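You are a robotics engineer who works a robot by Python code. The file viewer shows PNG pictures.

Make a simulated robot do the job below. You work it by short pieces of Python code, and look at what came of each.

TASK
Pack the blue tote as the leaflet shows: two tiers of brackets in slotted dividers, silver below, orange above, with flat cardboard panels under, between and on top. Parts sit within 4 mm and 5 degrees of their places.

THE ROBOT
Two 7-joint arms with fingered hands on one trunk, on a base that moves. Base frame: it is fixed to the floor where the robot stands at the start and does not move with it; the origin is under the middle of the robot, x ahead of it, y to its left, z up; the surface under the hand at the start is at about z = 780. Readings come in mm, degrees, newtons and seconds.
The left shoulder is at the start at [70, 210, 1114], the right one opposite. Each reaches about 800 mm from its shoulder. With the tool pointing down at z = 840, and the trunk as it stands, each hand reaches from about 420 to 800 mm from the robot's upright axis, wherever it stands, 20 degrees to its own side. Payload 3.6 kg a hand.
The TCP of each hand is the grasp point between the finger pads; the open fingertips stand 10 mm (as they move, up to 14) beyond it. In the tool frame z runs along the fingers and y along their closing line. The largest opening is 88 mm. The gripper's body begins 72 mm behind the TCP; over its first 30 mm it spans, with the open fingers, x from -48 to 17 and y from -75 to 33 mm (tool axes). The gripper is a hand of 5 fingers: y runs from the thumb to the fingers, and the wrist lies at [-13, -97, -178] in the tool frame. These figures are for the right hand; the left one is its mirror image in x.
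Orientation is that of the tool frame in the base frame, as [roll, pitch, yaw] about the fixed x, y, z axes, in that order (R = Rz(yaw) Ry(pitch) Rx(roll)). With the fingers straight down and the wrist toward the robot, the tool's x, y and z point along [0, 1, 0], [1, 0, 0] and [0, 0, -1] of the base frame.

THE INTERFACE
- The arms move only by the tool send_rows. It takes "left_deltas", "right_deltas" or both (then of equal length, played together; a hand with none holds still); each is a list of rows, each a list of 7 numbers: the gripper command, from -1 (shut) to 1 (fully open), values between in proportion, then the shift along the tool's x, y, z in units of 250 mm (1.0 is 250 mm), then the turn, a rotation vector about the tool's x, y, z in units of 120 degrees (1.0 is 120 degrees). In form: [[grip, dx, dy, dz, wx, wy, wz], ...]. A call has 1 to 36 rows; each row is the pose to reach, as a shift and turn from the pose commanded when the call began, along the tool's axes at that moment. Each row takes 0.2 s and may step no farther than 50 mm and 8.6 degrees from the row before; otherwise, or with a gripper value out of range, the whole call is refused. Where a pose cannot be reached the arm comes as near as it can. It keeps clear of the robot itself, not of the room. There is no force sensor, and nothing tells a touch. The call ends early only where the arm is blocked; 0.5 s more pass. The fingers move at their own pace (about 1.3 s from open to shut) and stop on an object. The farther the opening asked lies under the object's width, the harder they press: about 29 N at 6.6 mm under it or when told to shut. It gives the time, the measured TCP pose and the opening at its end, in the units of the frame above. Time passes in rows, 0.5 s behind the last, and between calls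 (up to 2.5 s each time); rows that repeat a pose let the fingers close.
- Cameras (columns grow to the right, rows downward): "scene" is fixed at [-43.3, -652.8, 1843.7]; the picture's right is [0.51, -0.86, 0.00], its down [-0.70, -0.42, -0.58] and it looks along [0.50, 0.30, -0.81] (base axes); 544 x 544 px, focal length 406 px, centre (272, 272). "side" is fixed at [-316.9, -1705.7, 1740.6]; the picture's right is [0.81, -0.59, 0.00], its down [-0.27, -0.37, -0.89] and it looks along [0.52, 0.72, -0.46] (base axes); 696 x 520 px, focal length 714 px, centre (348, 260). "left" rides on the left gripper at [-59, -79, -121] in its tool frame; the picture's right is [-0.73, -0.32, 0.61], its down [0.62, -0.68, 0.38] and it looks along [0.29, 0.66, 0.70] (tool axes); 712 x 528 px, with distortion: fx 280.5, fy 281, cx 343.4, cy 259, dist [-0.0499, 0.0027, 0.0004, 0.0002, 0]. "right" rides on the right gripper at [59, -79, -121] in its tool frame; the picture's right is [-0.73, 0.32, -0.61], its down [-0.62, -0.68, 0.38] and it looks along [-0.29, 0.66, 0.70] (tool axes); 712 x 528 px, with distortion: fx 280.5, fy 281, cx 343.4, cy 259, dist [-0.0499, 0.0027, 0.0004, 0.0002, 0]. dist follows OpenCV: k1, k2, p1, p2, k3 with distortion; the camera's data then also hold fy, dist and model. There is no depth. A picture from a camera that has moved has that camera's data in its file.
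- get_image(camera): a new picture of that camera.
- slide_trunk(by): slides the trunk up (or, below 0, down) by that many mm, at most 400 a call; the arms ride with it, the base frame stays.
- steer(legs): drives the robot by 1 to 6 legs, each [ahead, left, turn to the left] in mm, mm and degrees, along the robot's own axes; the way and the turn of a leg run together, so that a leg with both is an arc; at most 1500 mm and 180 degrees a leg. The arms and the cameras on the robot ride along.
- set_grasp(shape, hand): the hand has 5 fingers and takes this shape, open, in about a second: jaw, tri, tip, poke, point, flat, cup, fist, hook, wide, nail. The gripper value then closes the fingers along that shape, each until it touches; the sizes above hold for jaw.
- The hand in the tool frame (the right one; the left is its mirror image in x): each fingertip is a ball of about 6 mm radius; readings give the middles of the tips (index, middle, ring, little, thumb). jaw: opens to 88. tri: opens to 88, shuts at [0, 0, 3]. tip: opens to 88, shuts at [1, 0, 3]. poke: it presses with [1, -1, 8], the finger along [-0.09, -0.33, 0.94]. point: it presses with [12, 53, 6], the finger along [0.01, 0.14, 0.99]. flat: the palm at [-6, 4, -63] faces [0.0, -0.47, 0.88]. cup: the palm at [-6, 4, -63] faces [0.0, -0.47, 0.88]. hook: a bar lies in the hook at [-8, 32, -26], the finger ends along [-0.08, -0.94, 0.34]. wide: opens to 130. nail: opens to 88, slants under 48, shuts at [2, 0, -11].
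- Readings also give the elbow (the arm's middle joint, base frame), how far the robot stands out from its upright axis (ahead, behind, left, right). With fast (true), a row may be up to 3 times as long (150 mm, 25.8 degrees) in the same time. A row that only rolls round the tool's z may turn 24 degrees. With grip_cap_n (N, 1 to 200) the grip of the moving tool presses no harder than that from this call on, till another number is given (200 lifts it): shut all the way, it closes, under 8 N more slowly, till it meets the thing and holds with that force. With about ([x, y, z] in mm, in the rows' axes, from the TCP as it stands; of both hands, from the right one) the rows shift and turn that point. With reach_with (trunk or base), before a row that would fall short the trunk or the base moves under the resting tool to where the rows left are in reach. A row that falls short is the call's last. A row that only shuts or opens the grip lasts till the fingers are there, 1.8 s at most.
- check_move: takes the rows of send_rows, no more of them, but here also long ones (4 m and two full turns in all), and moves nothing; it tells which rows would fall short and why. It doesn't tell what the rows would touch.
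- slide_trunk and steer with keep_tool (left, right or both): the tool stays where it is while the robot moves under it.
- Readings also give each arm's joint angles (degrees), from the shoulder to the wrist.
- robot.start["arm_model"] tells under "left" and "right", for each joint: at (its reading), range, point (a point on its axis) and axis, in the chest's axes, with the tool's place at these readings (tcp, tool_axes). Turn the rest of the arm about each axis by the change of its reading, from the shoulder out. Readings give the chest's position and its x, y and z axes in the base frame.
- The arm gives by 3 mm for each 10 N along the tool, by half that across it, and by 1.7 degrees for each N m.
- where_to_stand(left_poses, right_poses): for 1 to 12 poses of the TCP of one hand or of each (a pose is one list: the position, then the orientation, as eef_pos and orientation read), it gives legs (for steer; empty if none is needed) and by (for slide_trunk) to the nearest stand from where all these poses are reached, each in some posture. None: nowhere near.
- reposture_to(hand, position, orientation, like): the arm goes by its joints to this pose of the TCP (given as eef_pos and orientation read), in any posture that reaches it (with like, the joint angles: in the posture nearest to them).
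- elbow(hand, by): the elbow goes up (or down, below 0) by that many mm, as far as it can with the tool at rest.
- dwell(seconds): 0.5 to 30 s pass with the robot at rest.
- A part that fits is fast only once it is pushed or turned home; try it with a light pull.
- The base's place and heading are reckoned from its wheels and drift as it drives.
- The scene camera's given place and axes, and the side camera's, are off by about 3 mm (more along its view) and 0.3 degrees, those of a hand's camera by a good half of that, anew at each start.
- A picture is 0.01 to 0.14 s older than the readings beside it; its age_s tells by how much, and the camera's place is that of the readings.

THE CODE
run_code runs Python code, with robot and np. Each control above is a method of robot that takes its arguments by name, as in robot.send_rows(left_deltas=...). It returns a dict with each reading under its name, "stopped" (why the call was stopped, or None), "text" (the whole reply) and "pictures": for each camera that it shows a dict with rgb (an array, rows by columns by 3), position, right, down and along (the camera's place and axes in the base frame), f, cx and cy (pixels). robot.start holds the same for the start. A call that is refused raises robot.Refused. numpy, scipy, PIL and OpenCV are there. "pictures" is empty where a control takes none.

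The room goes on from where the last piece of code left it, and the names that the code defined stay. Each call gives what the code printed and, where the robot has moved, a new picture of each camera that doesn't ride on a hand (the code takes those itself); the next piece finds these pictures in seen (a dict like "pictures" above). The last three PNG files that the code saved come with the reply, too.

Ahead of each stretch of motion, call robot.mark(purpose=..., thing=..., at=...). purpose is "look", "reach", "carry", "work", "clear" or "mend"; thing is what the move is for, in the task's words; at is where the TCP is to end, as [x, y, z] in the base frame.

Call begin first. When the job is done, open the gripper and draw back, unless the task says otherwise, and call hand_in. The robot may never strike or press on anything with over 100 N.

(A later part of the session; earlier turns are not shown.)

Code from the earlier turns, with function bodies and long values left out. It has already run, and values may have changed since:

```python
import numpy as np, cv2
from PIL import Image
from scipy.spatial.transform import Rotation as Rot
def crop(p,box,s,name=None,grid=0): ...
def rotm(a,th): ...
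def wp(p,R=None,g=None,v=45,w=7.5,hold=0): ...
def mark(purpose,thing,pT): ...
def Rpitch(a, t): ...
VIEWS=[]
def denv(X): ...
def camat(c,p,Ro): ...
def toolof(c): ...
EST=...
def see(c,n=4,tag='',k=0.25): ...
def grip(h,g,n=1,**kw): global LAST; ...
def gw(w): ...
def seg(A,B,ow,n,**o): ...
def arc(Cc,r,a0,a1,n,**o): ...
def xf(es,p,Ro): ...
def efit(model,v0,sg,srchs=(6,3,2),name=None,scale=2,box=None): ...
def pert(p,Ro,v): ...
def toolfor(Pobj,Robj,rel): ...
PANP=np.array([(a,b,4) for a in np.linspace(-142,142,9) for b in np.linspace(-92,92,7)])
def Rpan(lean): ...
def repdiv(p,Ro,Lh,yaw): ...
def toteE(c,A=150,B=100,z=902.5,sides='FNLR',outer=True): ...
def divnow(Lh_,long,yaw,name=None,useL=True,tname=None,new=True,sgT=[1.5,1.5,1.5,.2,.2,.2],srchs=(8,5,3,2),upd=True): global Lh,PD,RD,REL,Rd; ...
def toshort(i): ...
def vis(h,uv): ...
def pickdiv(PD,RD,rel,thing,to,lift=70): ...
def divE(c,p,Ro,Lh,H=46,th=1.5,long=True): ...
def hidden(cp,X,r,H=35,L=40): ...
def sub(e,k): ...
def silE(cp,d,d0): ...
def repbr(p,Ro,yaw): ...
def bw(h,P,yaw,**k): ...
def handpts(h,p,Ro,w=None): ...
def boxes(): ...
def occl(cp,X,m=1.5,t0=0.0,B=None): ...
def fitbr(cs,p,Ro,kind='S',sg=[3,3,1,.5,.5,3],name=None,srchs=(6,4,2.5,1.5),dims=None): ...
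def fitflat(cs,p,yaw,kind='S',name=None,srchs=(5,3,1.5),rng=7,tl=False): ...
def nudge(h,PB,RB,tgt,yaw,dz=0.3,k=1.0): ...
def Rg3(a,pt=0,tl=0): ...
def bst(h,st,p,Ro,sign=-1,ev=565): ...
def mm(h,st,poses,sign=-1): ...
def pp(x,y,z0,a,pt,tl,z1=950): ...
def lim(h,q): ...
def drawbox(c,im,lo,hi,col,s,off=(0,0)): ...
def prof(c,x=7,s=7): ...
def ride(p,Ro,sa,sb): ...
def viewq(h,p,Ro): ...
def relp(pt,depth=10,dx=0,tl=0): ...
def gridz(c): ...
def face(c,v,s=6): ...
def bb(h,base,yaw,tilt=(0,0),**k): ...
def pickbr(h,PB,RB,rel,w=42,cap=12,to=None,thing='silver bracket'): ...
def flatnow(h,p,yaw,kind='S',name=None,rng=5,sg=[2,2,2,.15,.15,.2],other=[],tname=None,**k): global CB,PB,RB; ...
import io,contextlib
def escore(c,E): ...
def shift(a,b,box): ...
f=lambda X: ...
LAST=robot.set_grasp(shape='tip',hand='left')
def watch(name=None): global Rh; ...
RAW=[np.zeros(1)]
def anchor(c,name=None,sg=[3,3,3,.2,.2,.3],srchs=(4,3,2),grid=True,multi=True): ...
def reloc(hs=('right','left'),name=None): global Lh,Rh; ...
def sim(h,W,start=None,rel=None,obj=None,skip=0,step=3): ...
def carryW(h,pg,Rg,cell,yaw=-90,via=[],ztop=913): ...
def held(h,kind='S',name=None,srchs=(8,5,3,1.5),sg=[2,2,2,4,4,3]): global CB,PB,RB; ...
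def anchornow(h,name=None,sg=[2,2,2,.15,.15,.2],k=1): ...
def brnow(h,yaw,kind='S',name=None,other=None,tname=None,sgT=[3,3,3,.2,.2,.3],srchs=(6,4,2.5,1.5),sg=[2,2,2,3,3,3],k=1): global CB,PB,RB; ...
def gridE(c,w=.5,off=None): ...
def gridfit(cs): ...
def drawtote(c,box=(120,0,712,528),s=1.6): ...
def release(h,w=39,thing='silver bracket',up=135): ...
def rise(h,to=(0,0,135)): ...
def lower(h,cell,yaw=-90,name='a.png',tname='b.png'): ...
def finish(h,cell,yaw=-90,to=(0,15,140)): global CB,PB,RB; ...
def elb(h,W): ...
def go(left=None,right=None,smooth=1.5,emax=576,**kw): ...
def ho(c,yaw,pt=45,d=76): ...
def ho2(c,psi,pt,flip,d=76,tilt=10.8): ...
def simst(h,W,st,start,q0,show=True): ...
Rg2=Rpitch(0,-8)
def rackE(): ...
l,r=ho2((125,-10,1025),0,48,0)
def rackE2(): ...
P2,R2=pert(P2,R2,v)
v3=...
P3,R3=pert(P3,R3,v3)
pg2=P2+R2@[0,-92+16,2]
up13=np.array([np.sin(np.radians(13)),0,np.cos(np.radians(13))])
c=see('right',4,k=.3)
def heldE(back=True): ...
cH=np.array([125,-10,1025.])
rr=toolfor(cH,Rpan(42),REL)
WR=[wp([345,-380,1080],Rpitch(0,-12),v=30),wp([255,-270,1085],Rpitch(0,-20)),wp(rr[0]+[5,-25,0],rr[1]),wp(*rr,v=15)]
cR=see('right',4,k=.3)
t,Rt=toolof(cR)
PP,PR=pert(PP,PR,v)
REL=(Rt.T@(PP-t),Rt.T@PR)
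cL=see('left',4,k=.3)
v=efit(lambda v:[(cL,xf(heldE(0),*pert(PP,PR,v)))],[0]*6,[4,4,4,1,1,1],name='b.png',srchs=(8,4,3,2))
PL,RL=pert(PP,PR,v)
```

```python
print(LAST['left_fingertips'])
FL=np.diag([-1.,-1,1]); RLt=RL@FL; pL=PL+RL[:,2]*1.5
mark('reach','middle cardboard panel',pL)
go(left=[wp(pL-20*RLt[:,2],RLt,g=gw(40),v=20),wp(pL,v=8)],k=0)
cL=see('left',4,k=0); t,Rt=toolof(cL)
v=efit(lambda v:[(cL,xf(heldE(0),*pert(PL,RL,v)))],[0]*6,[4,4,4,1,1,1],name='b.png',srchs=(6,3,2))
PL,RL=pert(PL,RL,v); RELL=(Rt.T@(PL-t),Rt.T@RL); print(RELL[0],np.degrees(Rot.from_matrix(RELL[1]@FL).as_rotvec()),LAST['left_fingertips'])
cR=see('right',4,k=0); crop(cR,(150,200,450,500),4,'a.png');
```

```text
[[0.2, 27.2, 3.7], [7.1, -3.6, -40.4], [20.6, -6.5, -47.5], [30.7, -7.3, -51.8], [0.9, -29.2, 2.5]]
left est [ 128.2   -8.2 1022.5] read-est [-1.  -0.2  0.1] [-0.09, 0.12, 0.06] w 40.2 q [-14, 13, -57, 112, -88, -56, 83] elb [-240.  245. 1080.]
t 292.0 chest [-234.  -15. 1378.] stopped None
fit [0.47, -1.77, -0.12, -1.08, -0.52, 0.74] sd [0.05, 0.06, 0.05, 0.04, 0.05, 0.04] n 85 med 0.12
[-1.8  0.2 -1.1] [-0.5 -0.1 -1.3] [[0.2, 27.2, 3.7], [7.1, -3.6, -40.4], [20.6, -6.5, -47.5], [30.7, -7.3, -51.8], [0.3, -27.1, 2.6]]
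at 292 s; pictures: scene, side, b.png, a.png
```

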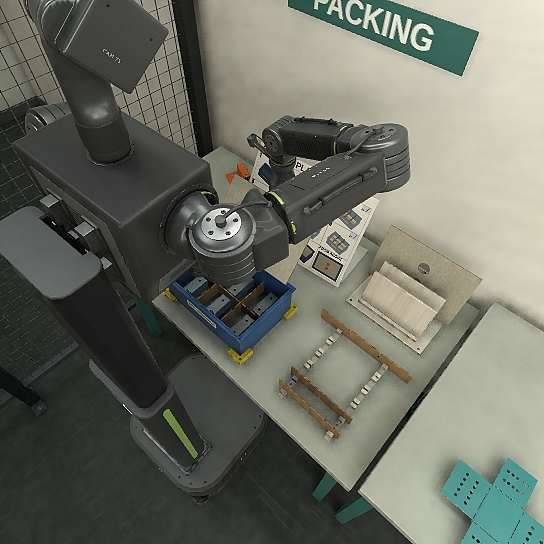

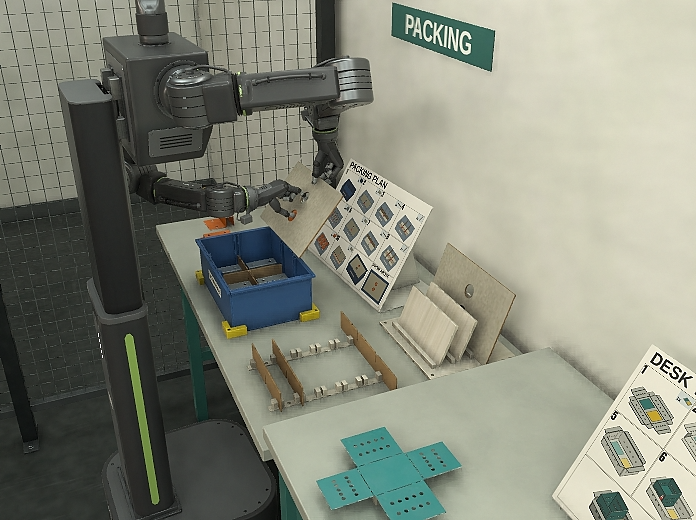

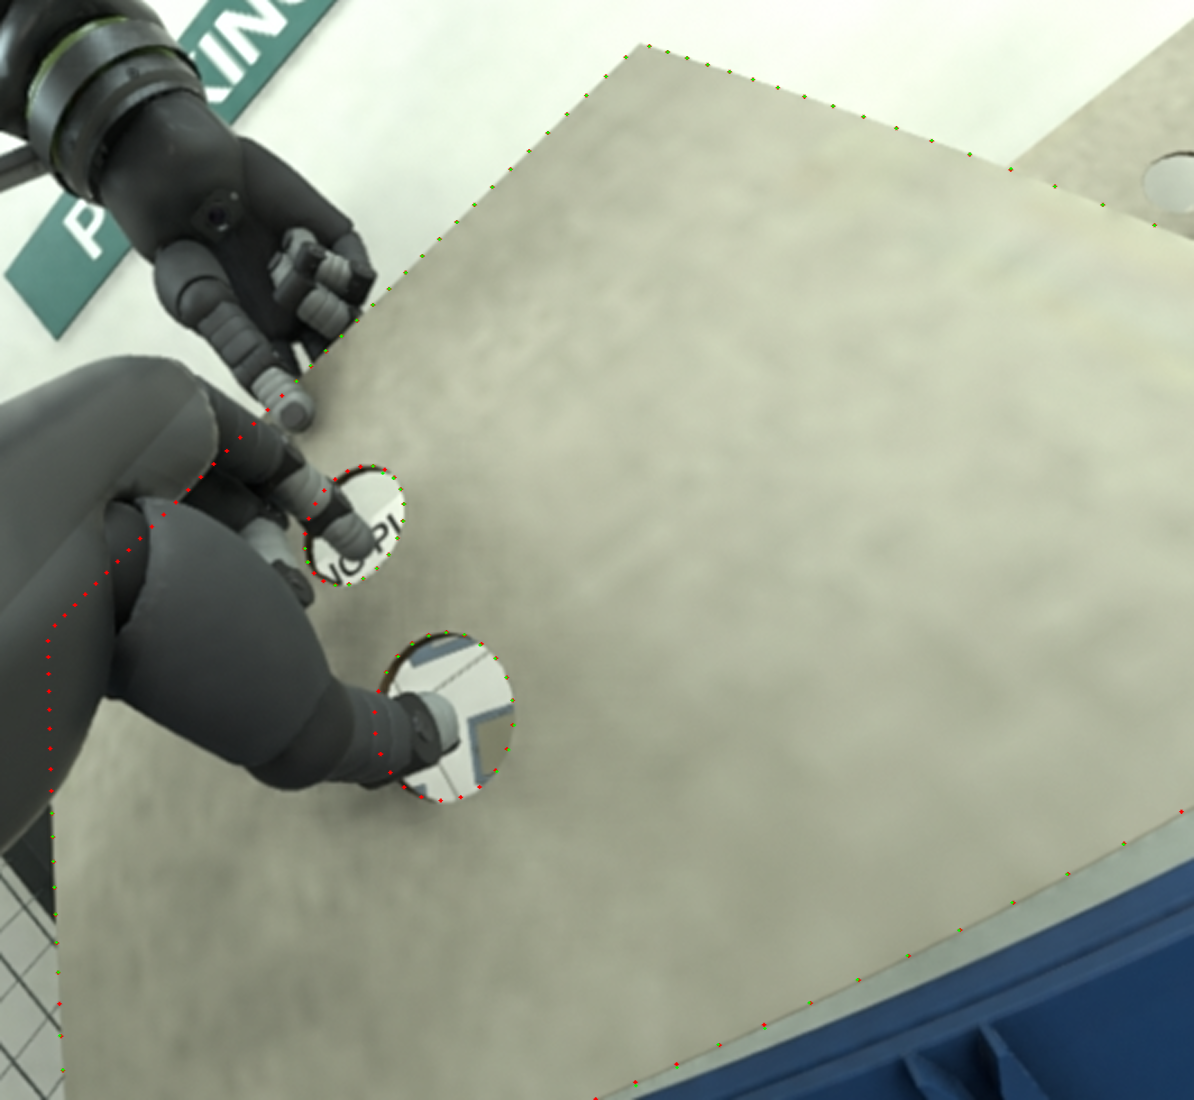

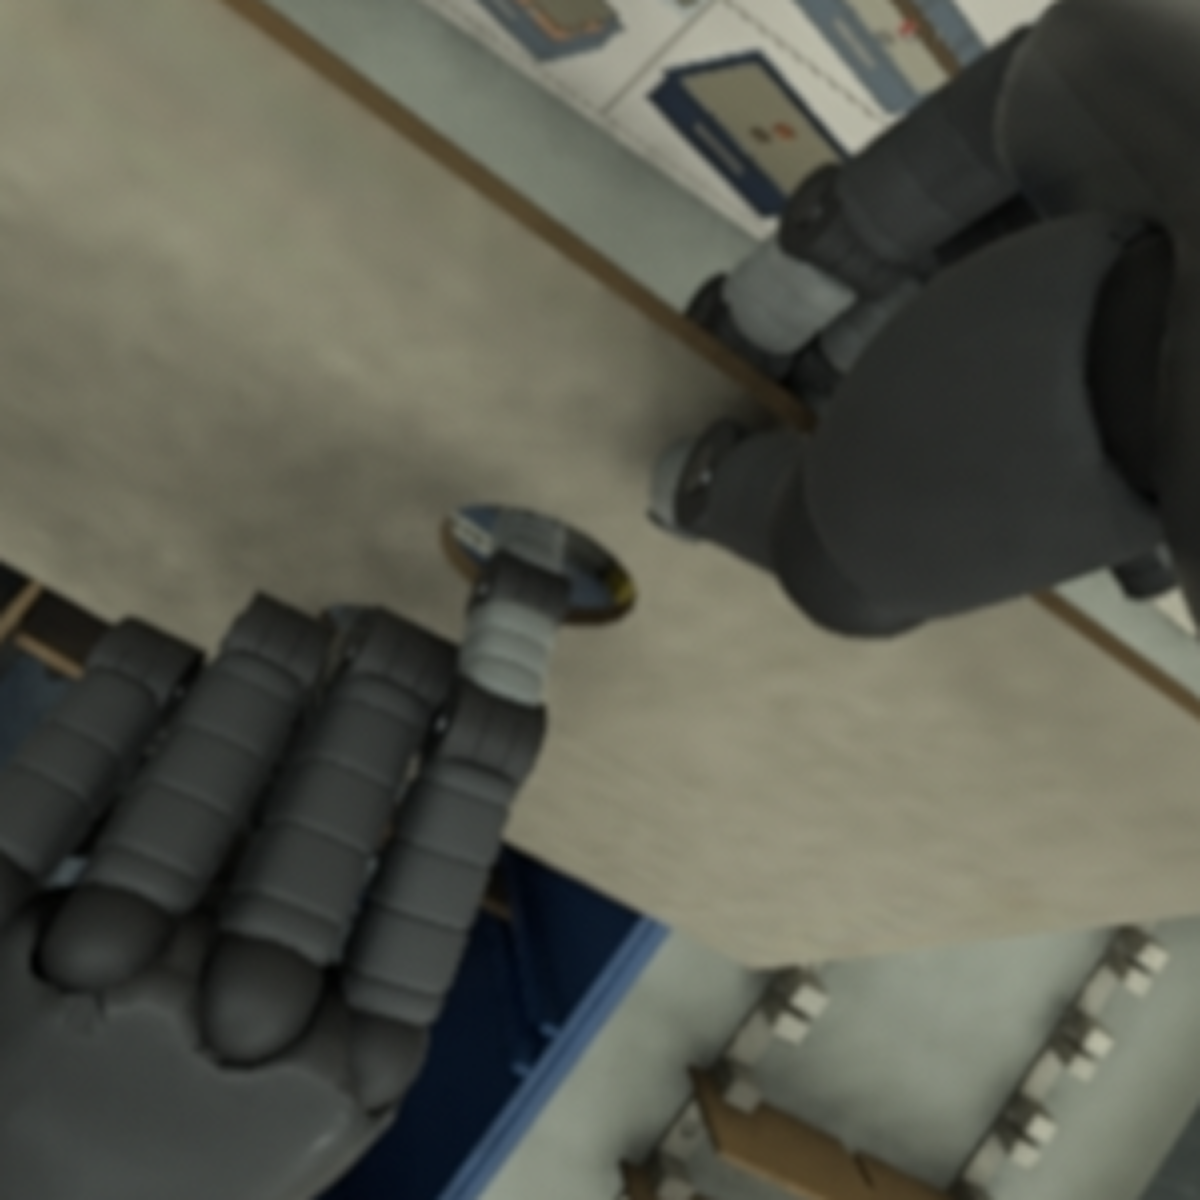

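```python
t,Rt=EST['left']
go(left=[wp(PL+RL[:,2]*1.4-RLt[:,0]*.3,RL@FL,g=gw(32),v=3)],k=0)
grip('left',-1,grip_cap_n=12)
def panL(name=None,srchs=(6,3,2),k=0):
    global PL,RL,RELL,cL
    cL=see('left',4,k=k); t,Rt=toolof(cL); p0,R0=t+Rt@RELL[0],Rt@RELL[1]
    v=efit(lambda v:[(cL,xf(heldE(0),*pert(p0,R0,v)))],[0]*6,[4,4,4,3,3,3],name=name,srchs=srchs)
    PL,RL=pert(p0,R0,v); RELL=(Rt.T@(PL-t),Rt.T@RL); print('panel in left tool',RELL[0],np.round(np.degrees(Rot.from_matrix(RELL[1]@FL).as_rotvec()),2).tolist())
RELL=(np.array([0,0,-1.4]),FL); panL('b.png')
```

```text
left est [ 128.6  -10.2 1022.5] read-est [0.1 1.4 1.9] [0.2, 0.03, 0.22] w 30.2 q [-14, 12, -57, 111, -89, -57, 85] elb [-237.  235. 1082.]
t 293.1 chest [-234.  -15. 1378.] stopped None
left est [ 128.6  -10.2 1022.5] read-est [ 0.2 -0.9  1.7] [0.1, -0.08, 0.02] w 14.6 q [-14, 12, -57, 110, -90, -57, 85] elb [-237.  236. 1076.]
t 294.7 chest [-234.  -15. 1378.] stopped None
[[-2.1, 6.2, -0.7], [7.3, -2.9, -44.4], [20.1, -6.2, -50.7], [29.6, -6.8, -56.3], [-0.8, -6.8, 1.0]]
fit [-1.13, 0.61, 0.06, -0.04, 2.84, 0.2] sd [0.15, 0.17, 0.12, 0.13, 0.15, 0.13] n 22 med 0.39
panel in left tool [ 0.6 -0.7 -2.3] [2.84, 0.2, -0.12]
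at 295 s; pictures: scene, side, b.png
```

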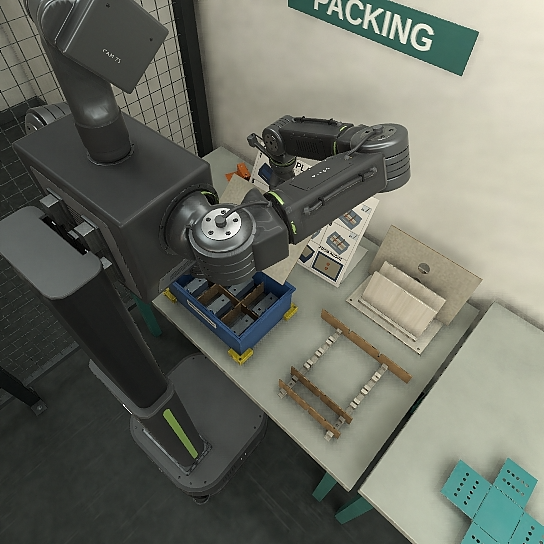

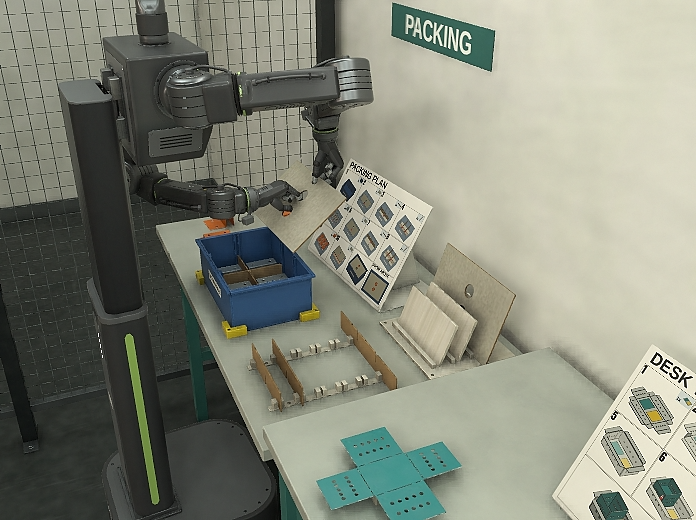

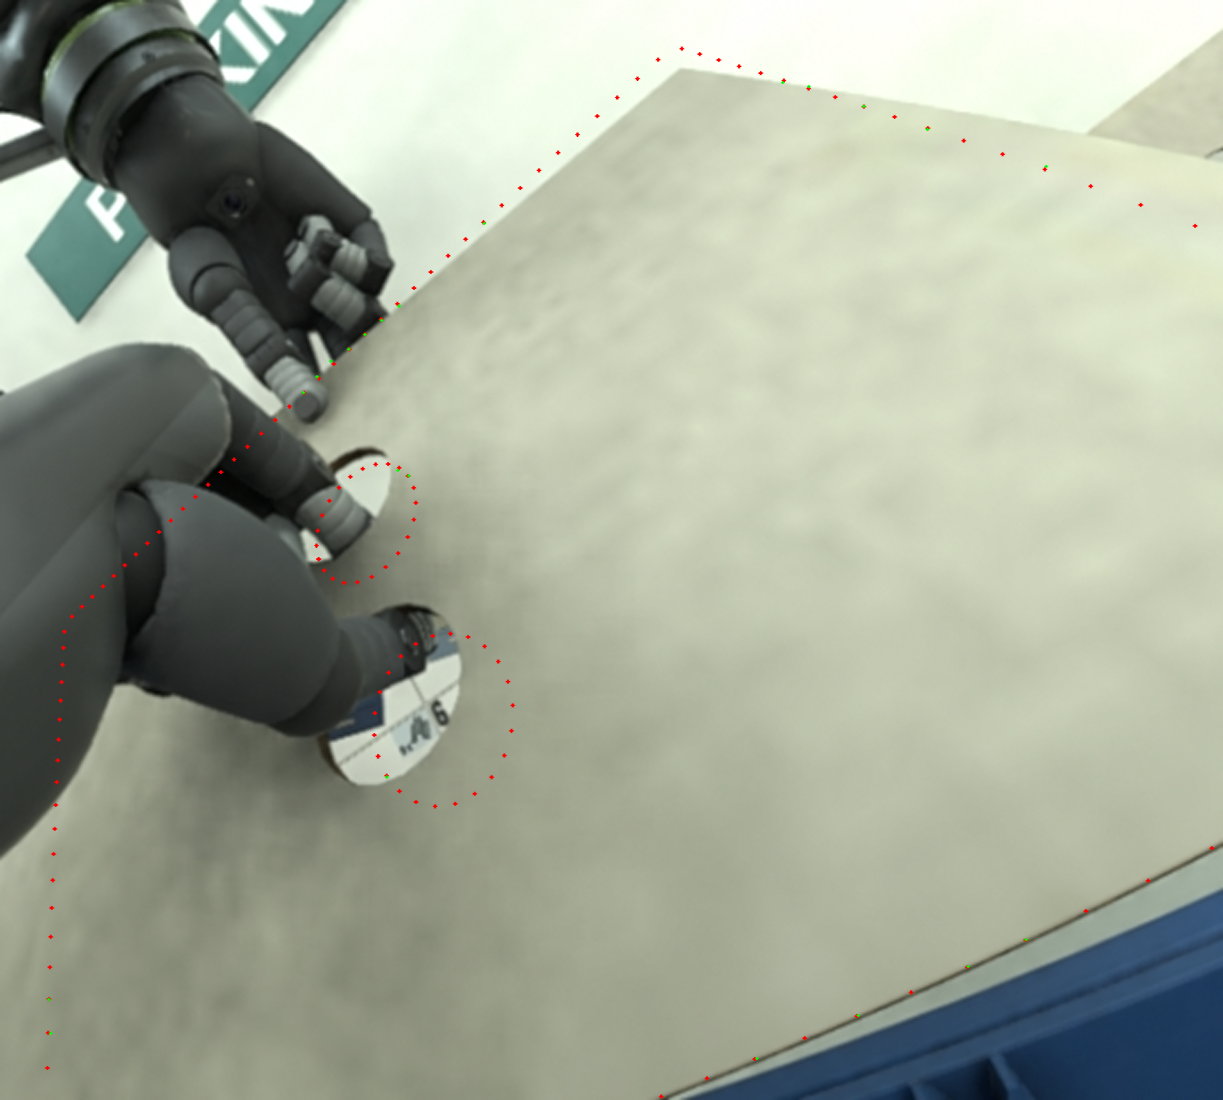

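```python
cR=see('right',4,k=0); t,Rt=toolof(cR); PP,PR=t+Rt@REL[0],Rt@REL[1]
def swing(PP,PR,a,piv):
    Rr=Rot.from_rotvec([0,np.radians(a),0]).as_matrix(); return piv+Rr@(PP-piv),Rr@PR
o=[]
for a in range(4,22,2):
    p0,R0=swing(PP,PR,a,t)
    with contextlib.redirect_stdout(io.StringIO()): v=efit(lambda v:[(c,xf(heldE(b),*pert(p0,R0,v))) for c,b in((cR,1),(cL,0))],[0]*6,[3,3,3,2,2,2],srchs=(8,4,3))
    o.append((len(RAW[0]),a,pert(p0,R0,v))); print(a,len(RAW[0]),np.round(v,1))
p0,R0=max(o,key=lambda a:a[0])[2]
v=efit(lambda v:[(cR,xf(heldE(1),*pert(p0,R0,v)))],[0]*6,[3,3,3,2,2,2],name='a.png',srchs=(4,3,2)); PP,PR=pert(p0,R0,v)
tl_,Rtl=toolof(cL); RELL=(Rtl.T@(p0-tl_),Rtl.T@R0); panL('b.png',srchs=(4,3,2))
print(PP,np.degrees(np.arcsin(-PR[0,1])),Rt.T@(PP-t))
Image.fromarray(cR['rgb']).resize((1424,1056),Image.BICUBIC).save('c.png')
```

```text
4 84 [ 0.3 -0.1 -0.9 -0.1  1.6 -0.4]
6 94 [-0.2  1.2  0.1 -0.5  1.8 -0.7]
8 99 [-0.8 -1.7  0.6  0.8 -0.9  0.2]
10 135 [-0.2 -2.6 -0.7  2.1  0.   1.9]
12 108 [ 0.5 -2.2 -1.1  1.7 -0.1  0.7]
14 108 [ 0.9 -1.6  0.1  0.4  0.6 -0.6]
16 109 [ 0.4  0.4  1.   2.   0.6 -0.8]
18 83 [ 0.8 -1.4  2.   2.5  0.7 -1.4]
20 91 [ 2.1  0.9  1.6  2.2  0.1 -1.1]
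fit [-0.24, -0.86, 0.77, -0.84, 0.49, 1.76] sd [0.05, 0.06, 0.08, 0.04, 0.03, 0.03] n 126 med 0.17
fit [0.09, 2.11, 0.16, -0.36, 0.38, -0.55] sd [0.19, 0.14, 0.11, 0.07, 0.07, 0.14] n 42 med 0.12
panel in left tool [  0.8   1.3 -15.8] [10.85, 2.26, 1.88]
[ 117.   -12.7 1034.3] 51.218057319856435 [ -4.9 -27.   72.7]
at 295 s; pictures: a.png, b.png, c.png
```

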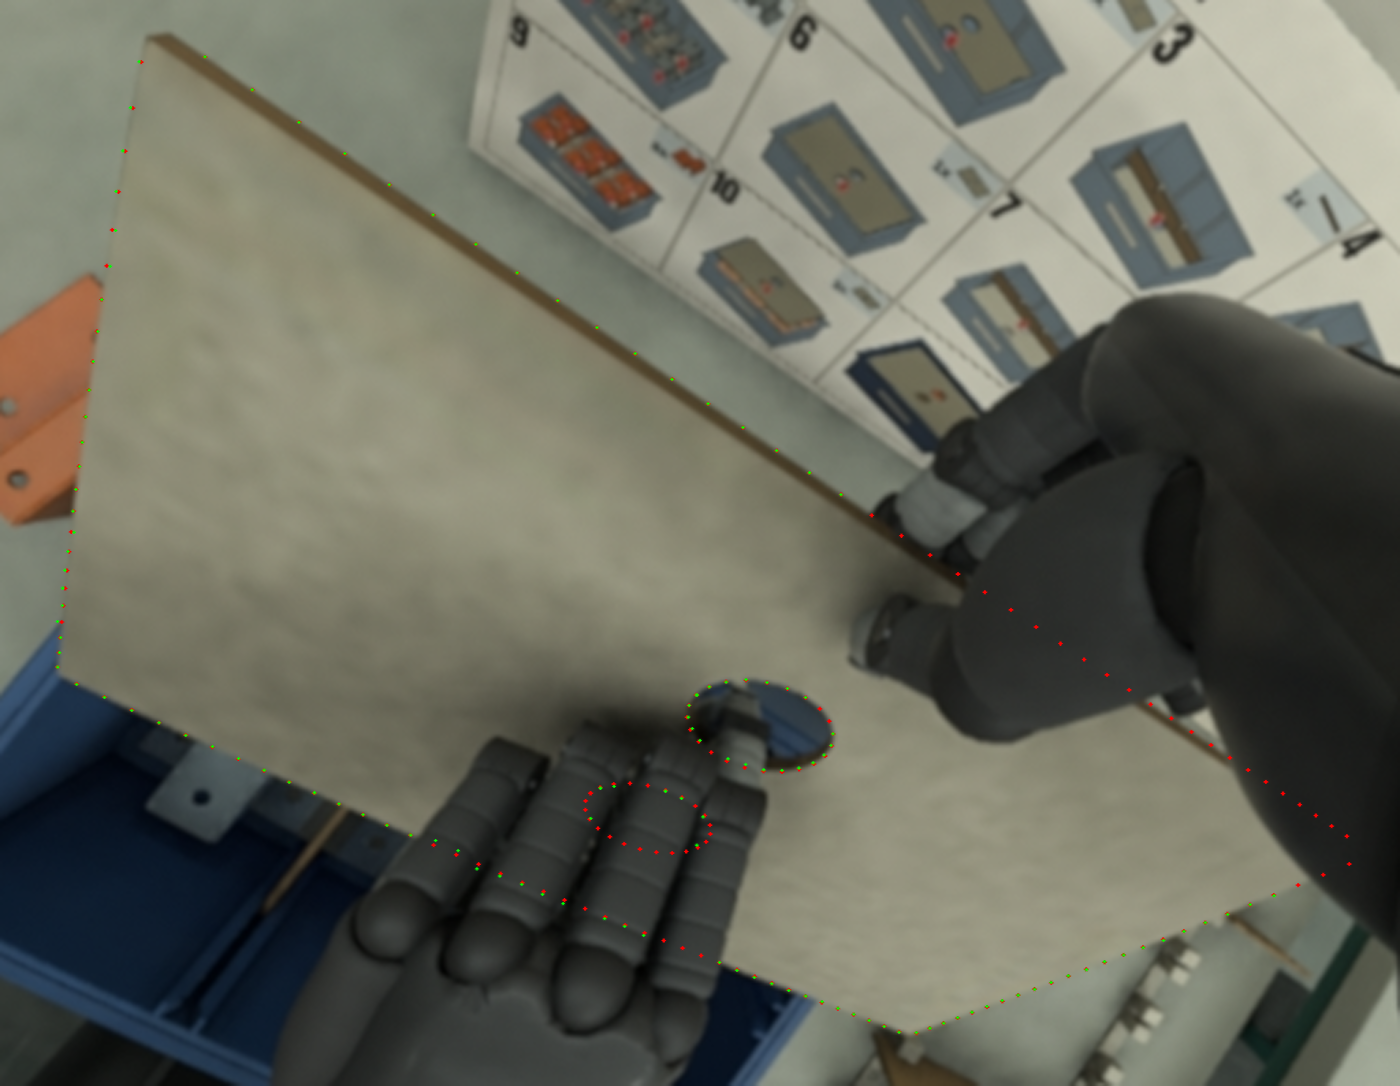

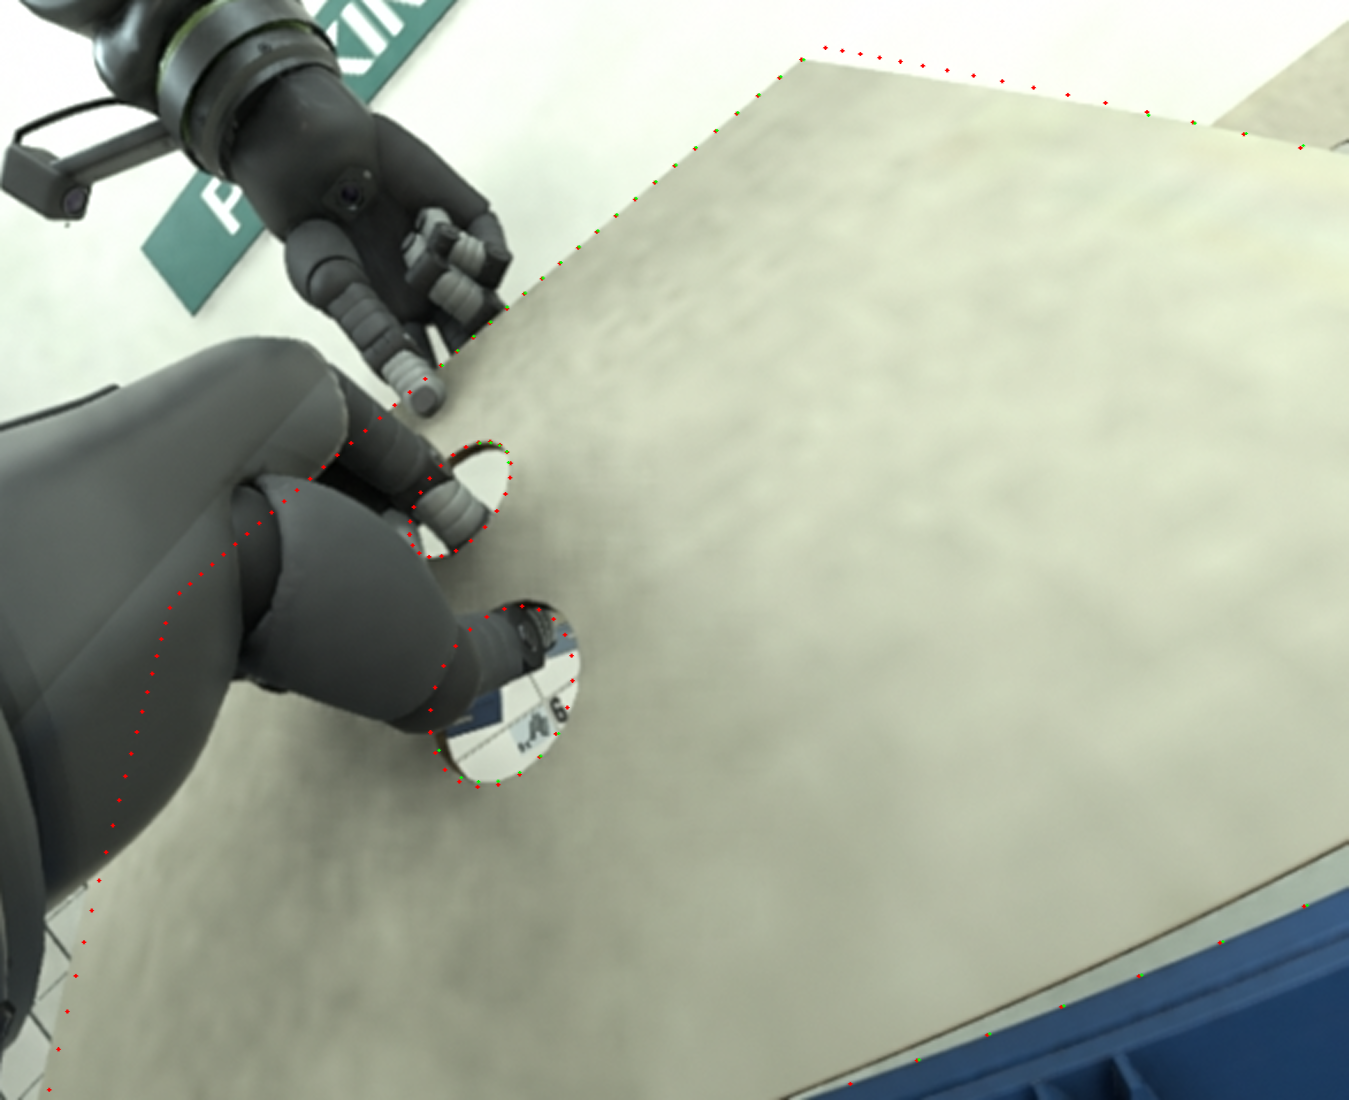

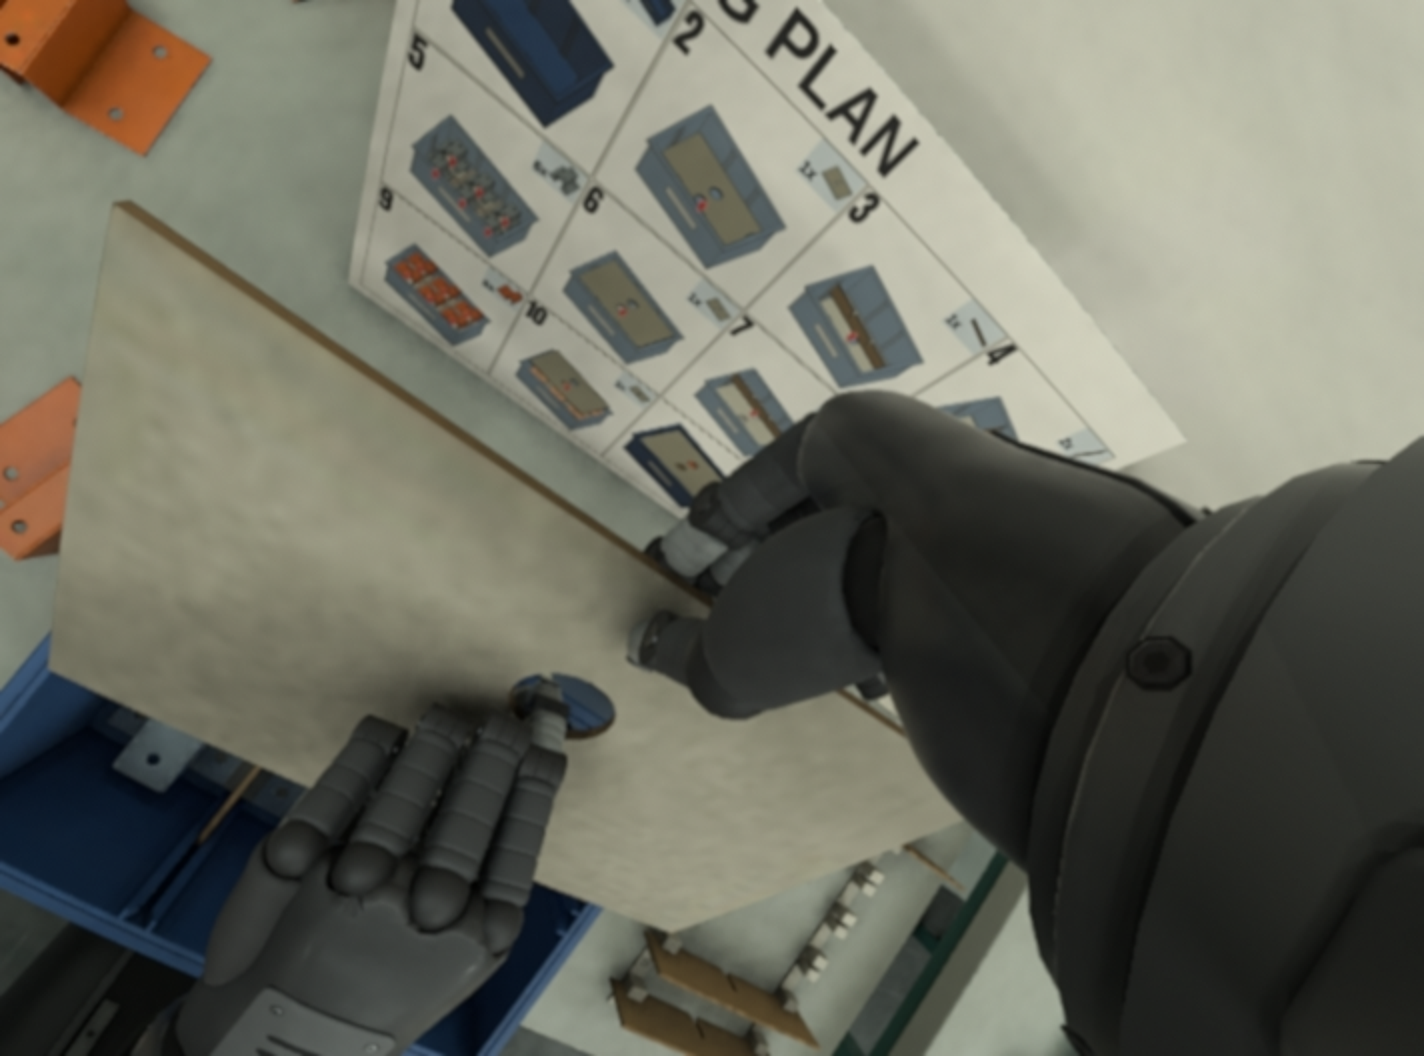

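```python
def fitrel(c,starts,name=None):
    c=camat(c,np.zeros(3),np.eye(3)); o=[]
    E=heldE(0)
    for p0,R0 in starts:
        with contextlib.redirect_stdout(io.StringIO()):
            try: v=efit(lambda v:[(c,xf(E,*pert(p0,R0,v)))],[0]*6,[4,4,4,4,4,4],srchs=(10,5,3,2))
            except Exception as e: continue
        o.append((int((np.abs(RAW[0])<1.5).sum()),pert(p0,R0,v)))
    n,(p0,R0)=max(o,key=lambda a:a[0])
    with contextlib.redirect_stdout(io.StringIO()): v=efit(lambda v:[(c,xf(E,*pert(p0,R0,v)))],[0]*6,[4,4,4,4,4,4],srchs=(3,2),name=name)
    p0,R0=pert(p0,R0,v); print(n,np.round(p0,1),np.round(np.degrees(Rot.from_matrix(R0).as_rotvec()),1)); return p0,R0
for i,nm in ((11,None),(19,'a.png'),(20,'b.png'),(21,None),(22,'c.png')):
    print(VIEWS[i]['tag'],end=' ')
    fitrel(VIEWS[i],[(np.array([1,0,z]),rotm([1,0,0],np.radians(a))) for z in (-12,-8,-4,0,4) for a in (-16,-8,0,8,16)],nm)
```

```text
close p1 48 [ 2.1 -1.3  4.8] [-12.7  -0.1   0. ]
nail in 46 [ 0.9 -1.9 -9.2] [ 1.  -0.2 -0.6]
nail shut 63 [ 0.6 -4.5 -9.9] [ 0.1 -0.3 -0.7]
nail lifted 61 [ 0.9 -3.  -9.2] [ 0.9 -0.3  1.9]
hover p1 37 [ 0.6 -3.5 -2.5] [-4.9 -0.4  1.5]
at 295 s; pictures: a.png, b.png, c.png
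```

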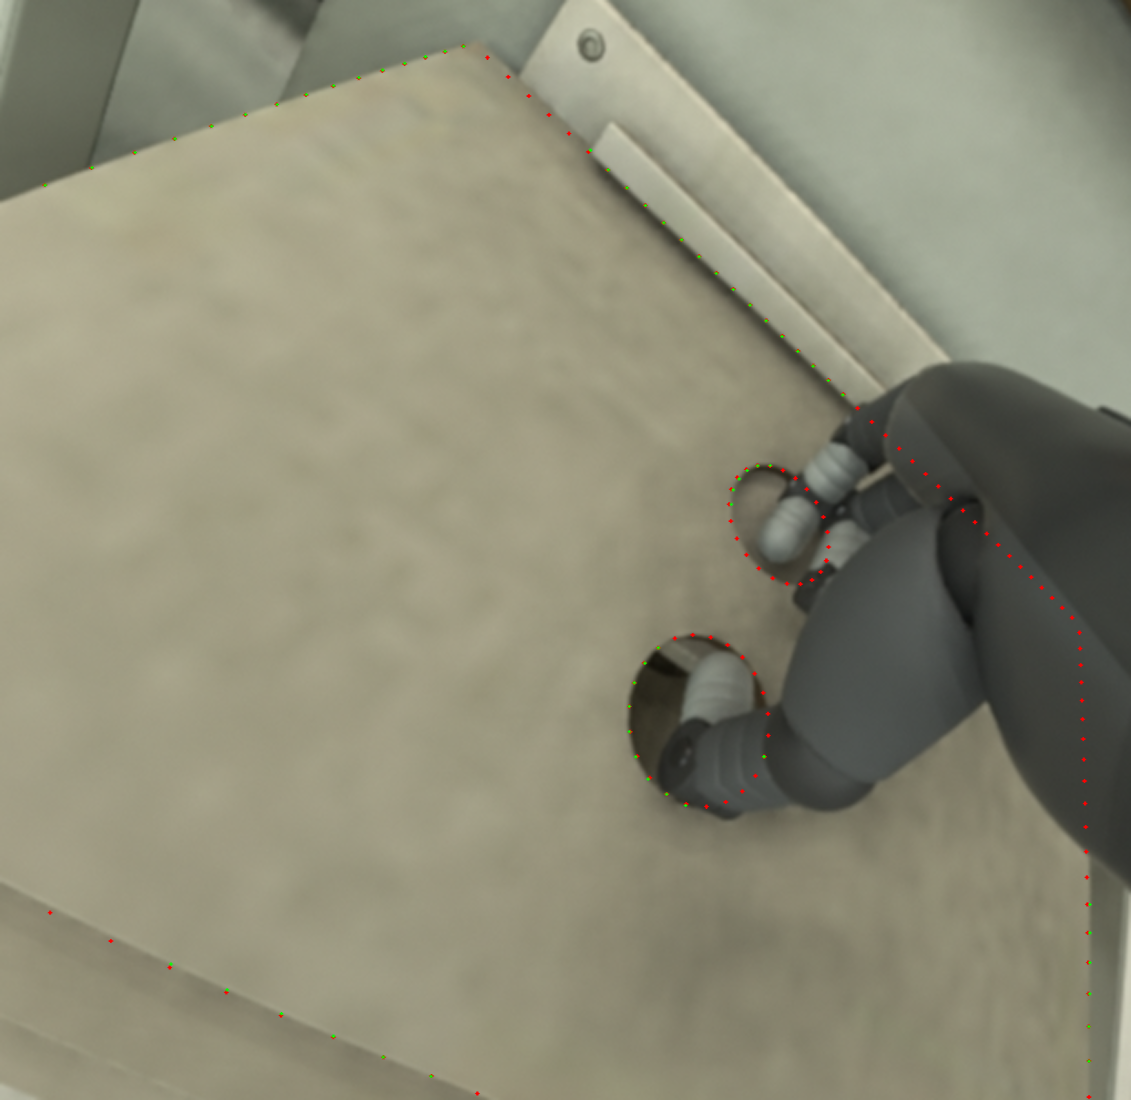

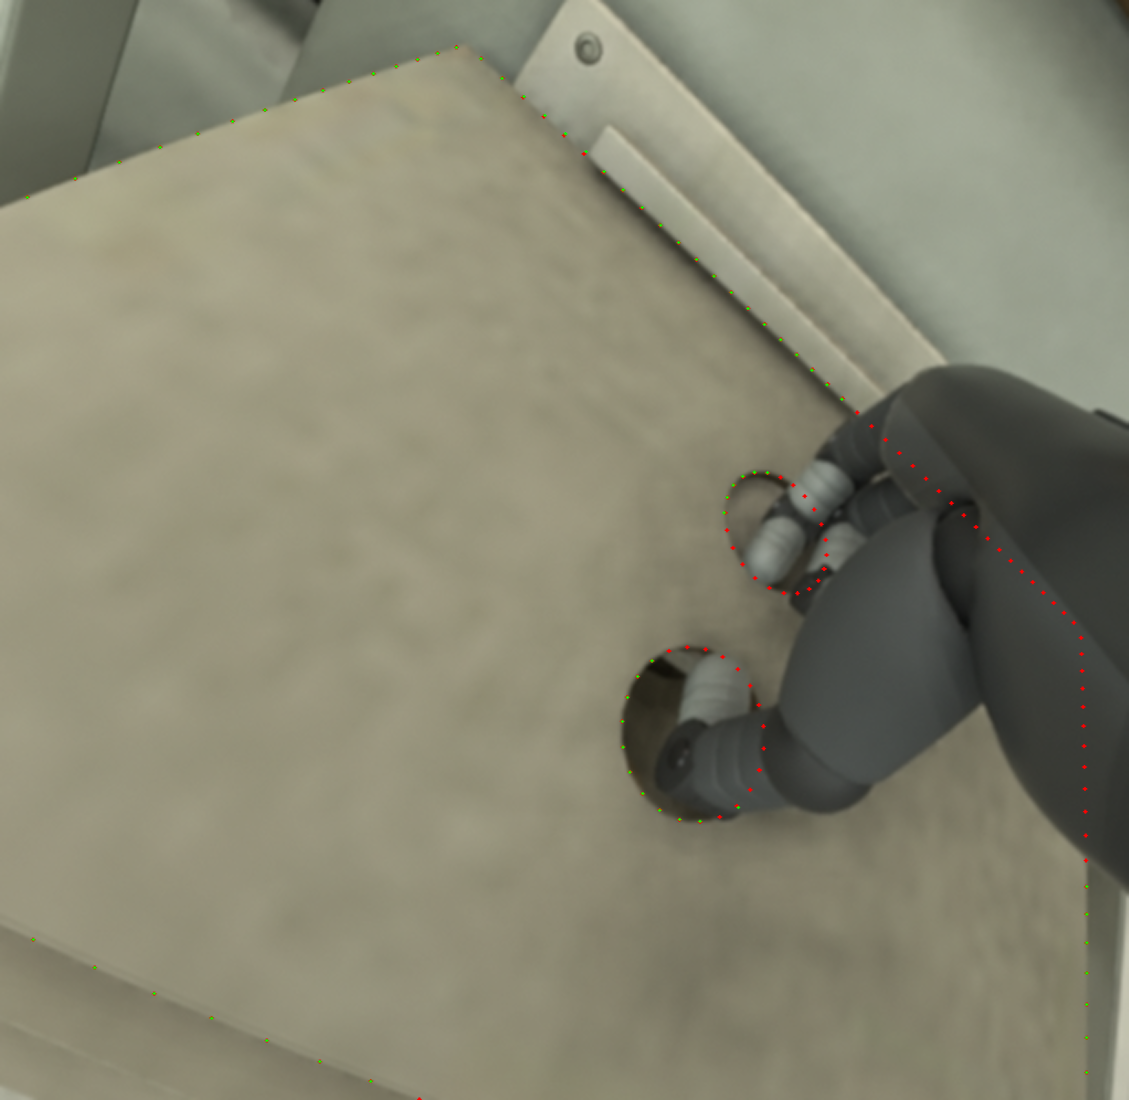

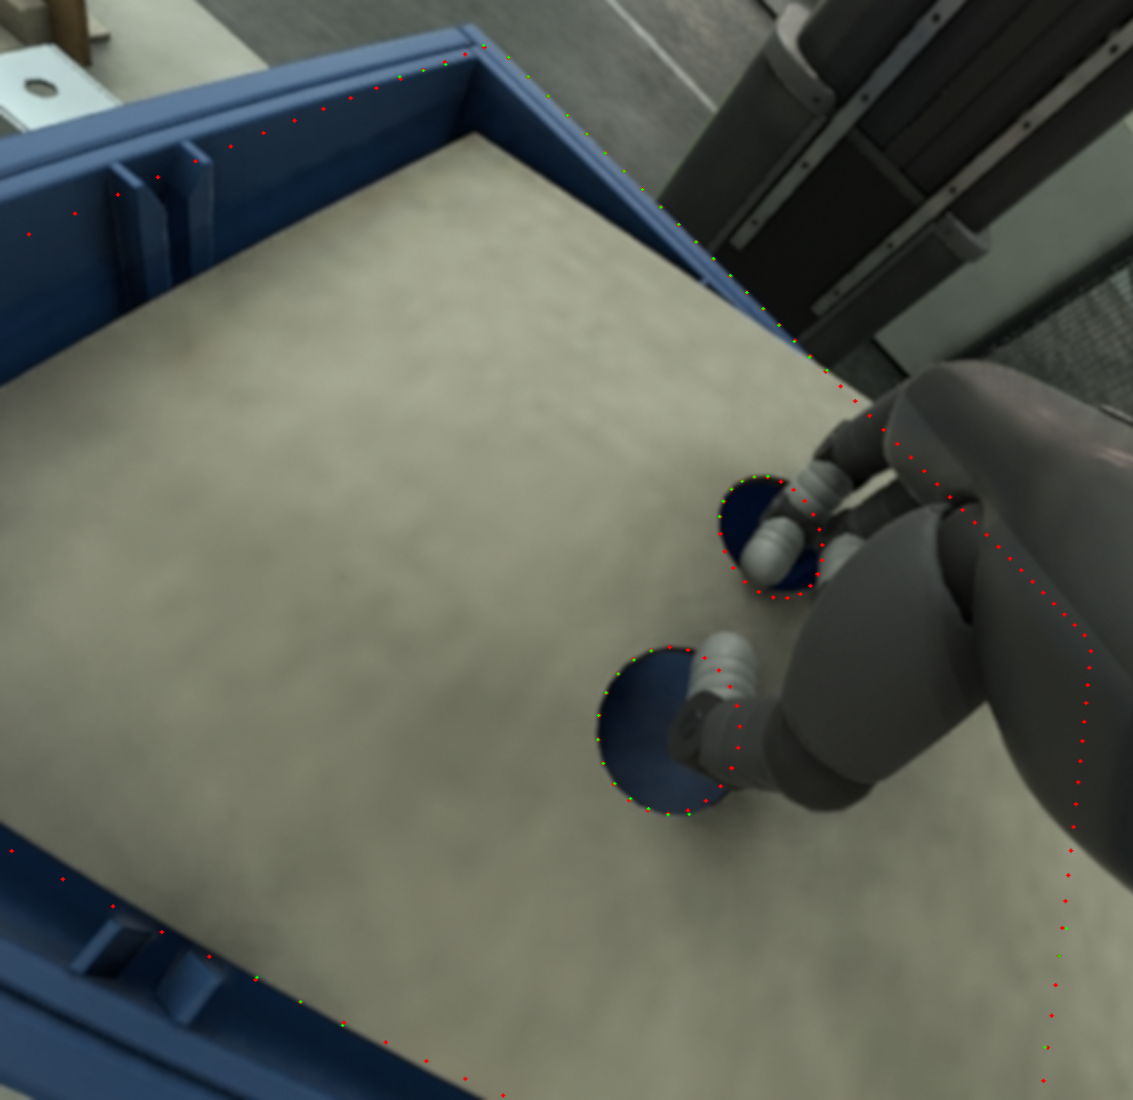

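```python
def panL(name=None,srchs=(6,3,2),k=0,multi=None,E=None):
    global PL,RL,RELL,cL
    cL=see('left',4,k=k); t,Rt=toolof(cL); E=E or heldE(0); p0,R0=t+Rt@RELL[0],Rt@RELL[1]
    if multi:
        o=[]
        for d in multi:
            p1,R1=p0+Rt@np.array(d[:3],float),Rot.from_rotvec(Rt@np.radians(d[3:])).as_matrix()@R0
            with contextlib.redirect_stdout(io.StringIO()): v=efit(lambda v:[(cL,xf(E,*pert(p1,R1,v)))],[0]*6,[3,3,3,3,3,3],srchs=(8,4,2))
            o.append((int((np.abs(RAW[0])<1.5).sum()),pert(p1,R1,v)))
        print(sorted([a[0] for a in o])[::-1][:8]); p0,R0=max(o,key=lambda a:a[0])[1]; srchs=(3,2)
    v=efit(lambda v:[(cL,xf(E,*pert(p0,R0,v)))],[0]*6,[4,4,4,3,3,3],name=name,srchs=srchs)
    PL,RL=pert(p0,R0,v); RELL=(Rt.T@(PL-t),Rt.T@RL); print('panel in left tool',RELL[0],np.round(np.degrees(Rot.from_matrix(RELL[1]@FL).as_rotvec()),2).tolist())
MU=[(x,0,0,a,b,c_) for x in (0,) for a in (-4,0,4) for b in (-4,0,4) for c_ in (-2,2)]
RELL=(np.array([-1.5,1,-15.]),RELL[1]); panL(None,multi=MU)
pw=np.array([190,-250,1010.])
mark('clear','middle cardboard panel',pw)
grip('right',gw(26))
panL('b.png',multi=MU); print(LAST['left_fingertips'],LAST['left_width'])
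cR=see('right',4,k=0); Image.fromarray(cR['rgb']).resize((1424,1056),Image.BICUBIC).save('c.png')
```

```text
[50, 50, 46, 36, 30, 30, 29, 27]
fit [-0.02, -0.02, 0.01, 0.01, 0.0, 0.01] sd [0.11, 0.11, 0.08, 0.05, 0.05, 0.08] n 55 med 0.11
panel in left tool [ -0.2   0.9 -17. ] [11.21, 3.58, -0.18]
right est [ 179.5   -8.4 1080.3] read-est [0.6 0.1 0.4] [-0.06, 0.01, 0.07] w 26.9 q [96, 20, -114, 104, 86, -67, 87] elb [ 144. -285. 1394.]
t 296.3 chest [-234.  -15. 1378.] stopped None
[[7.1, 19.2, 3.8], [-7.1, 18.3, 3.1], [-20.9, -5.9, -47.1], [-30.4, -6.5, -52.8], [-0.8, -19.8, 1.9]]
[51, 51, 50, 32, 30, 28, 24, 20]
fit [-0.01, -0.0, 0.01, 0.0, 0.0, 0.0] sd [0.1, 0.11, 0.08, 0.05, 0.05, 0.08] n 54 med 0.07
panel in left tool [ -0.4   1.8 -17. ] [16.01, 4.69, 2.03]
[[-2.0, 6.5, -0.1], [8.1, -1.8, -50.0], [21.6, -4.3, -55.3], [30.6, -4.8, -58.1], [-0.2, -5.3, 0.4]] 13.5
at 296 s; pictures: scene, side, b.png, c.png
```

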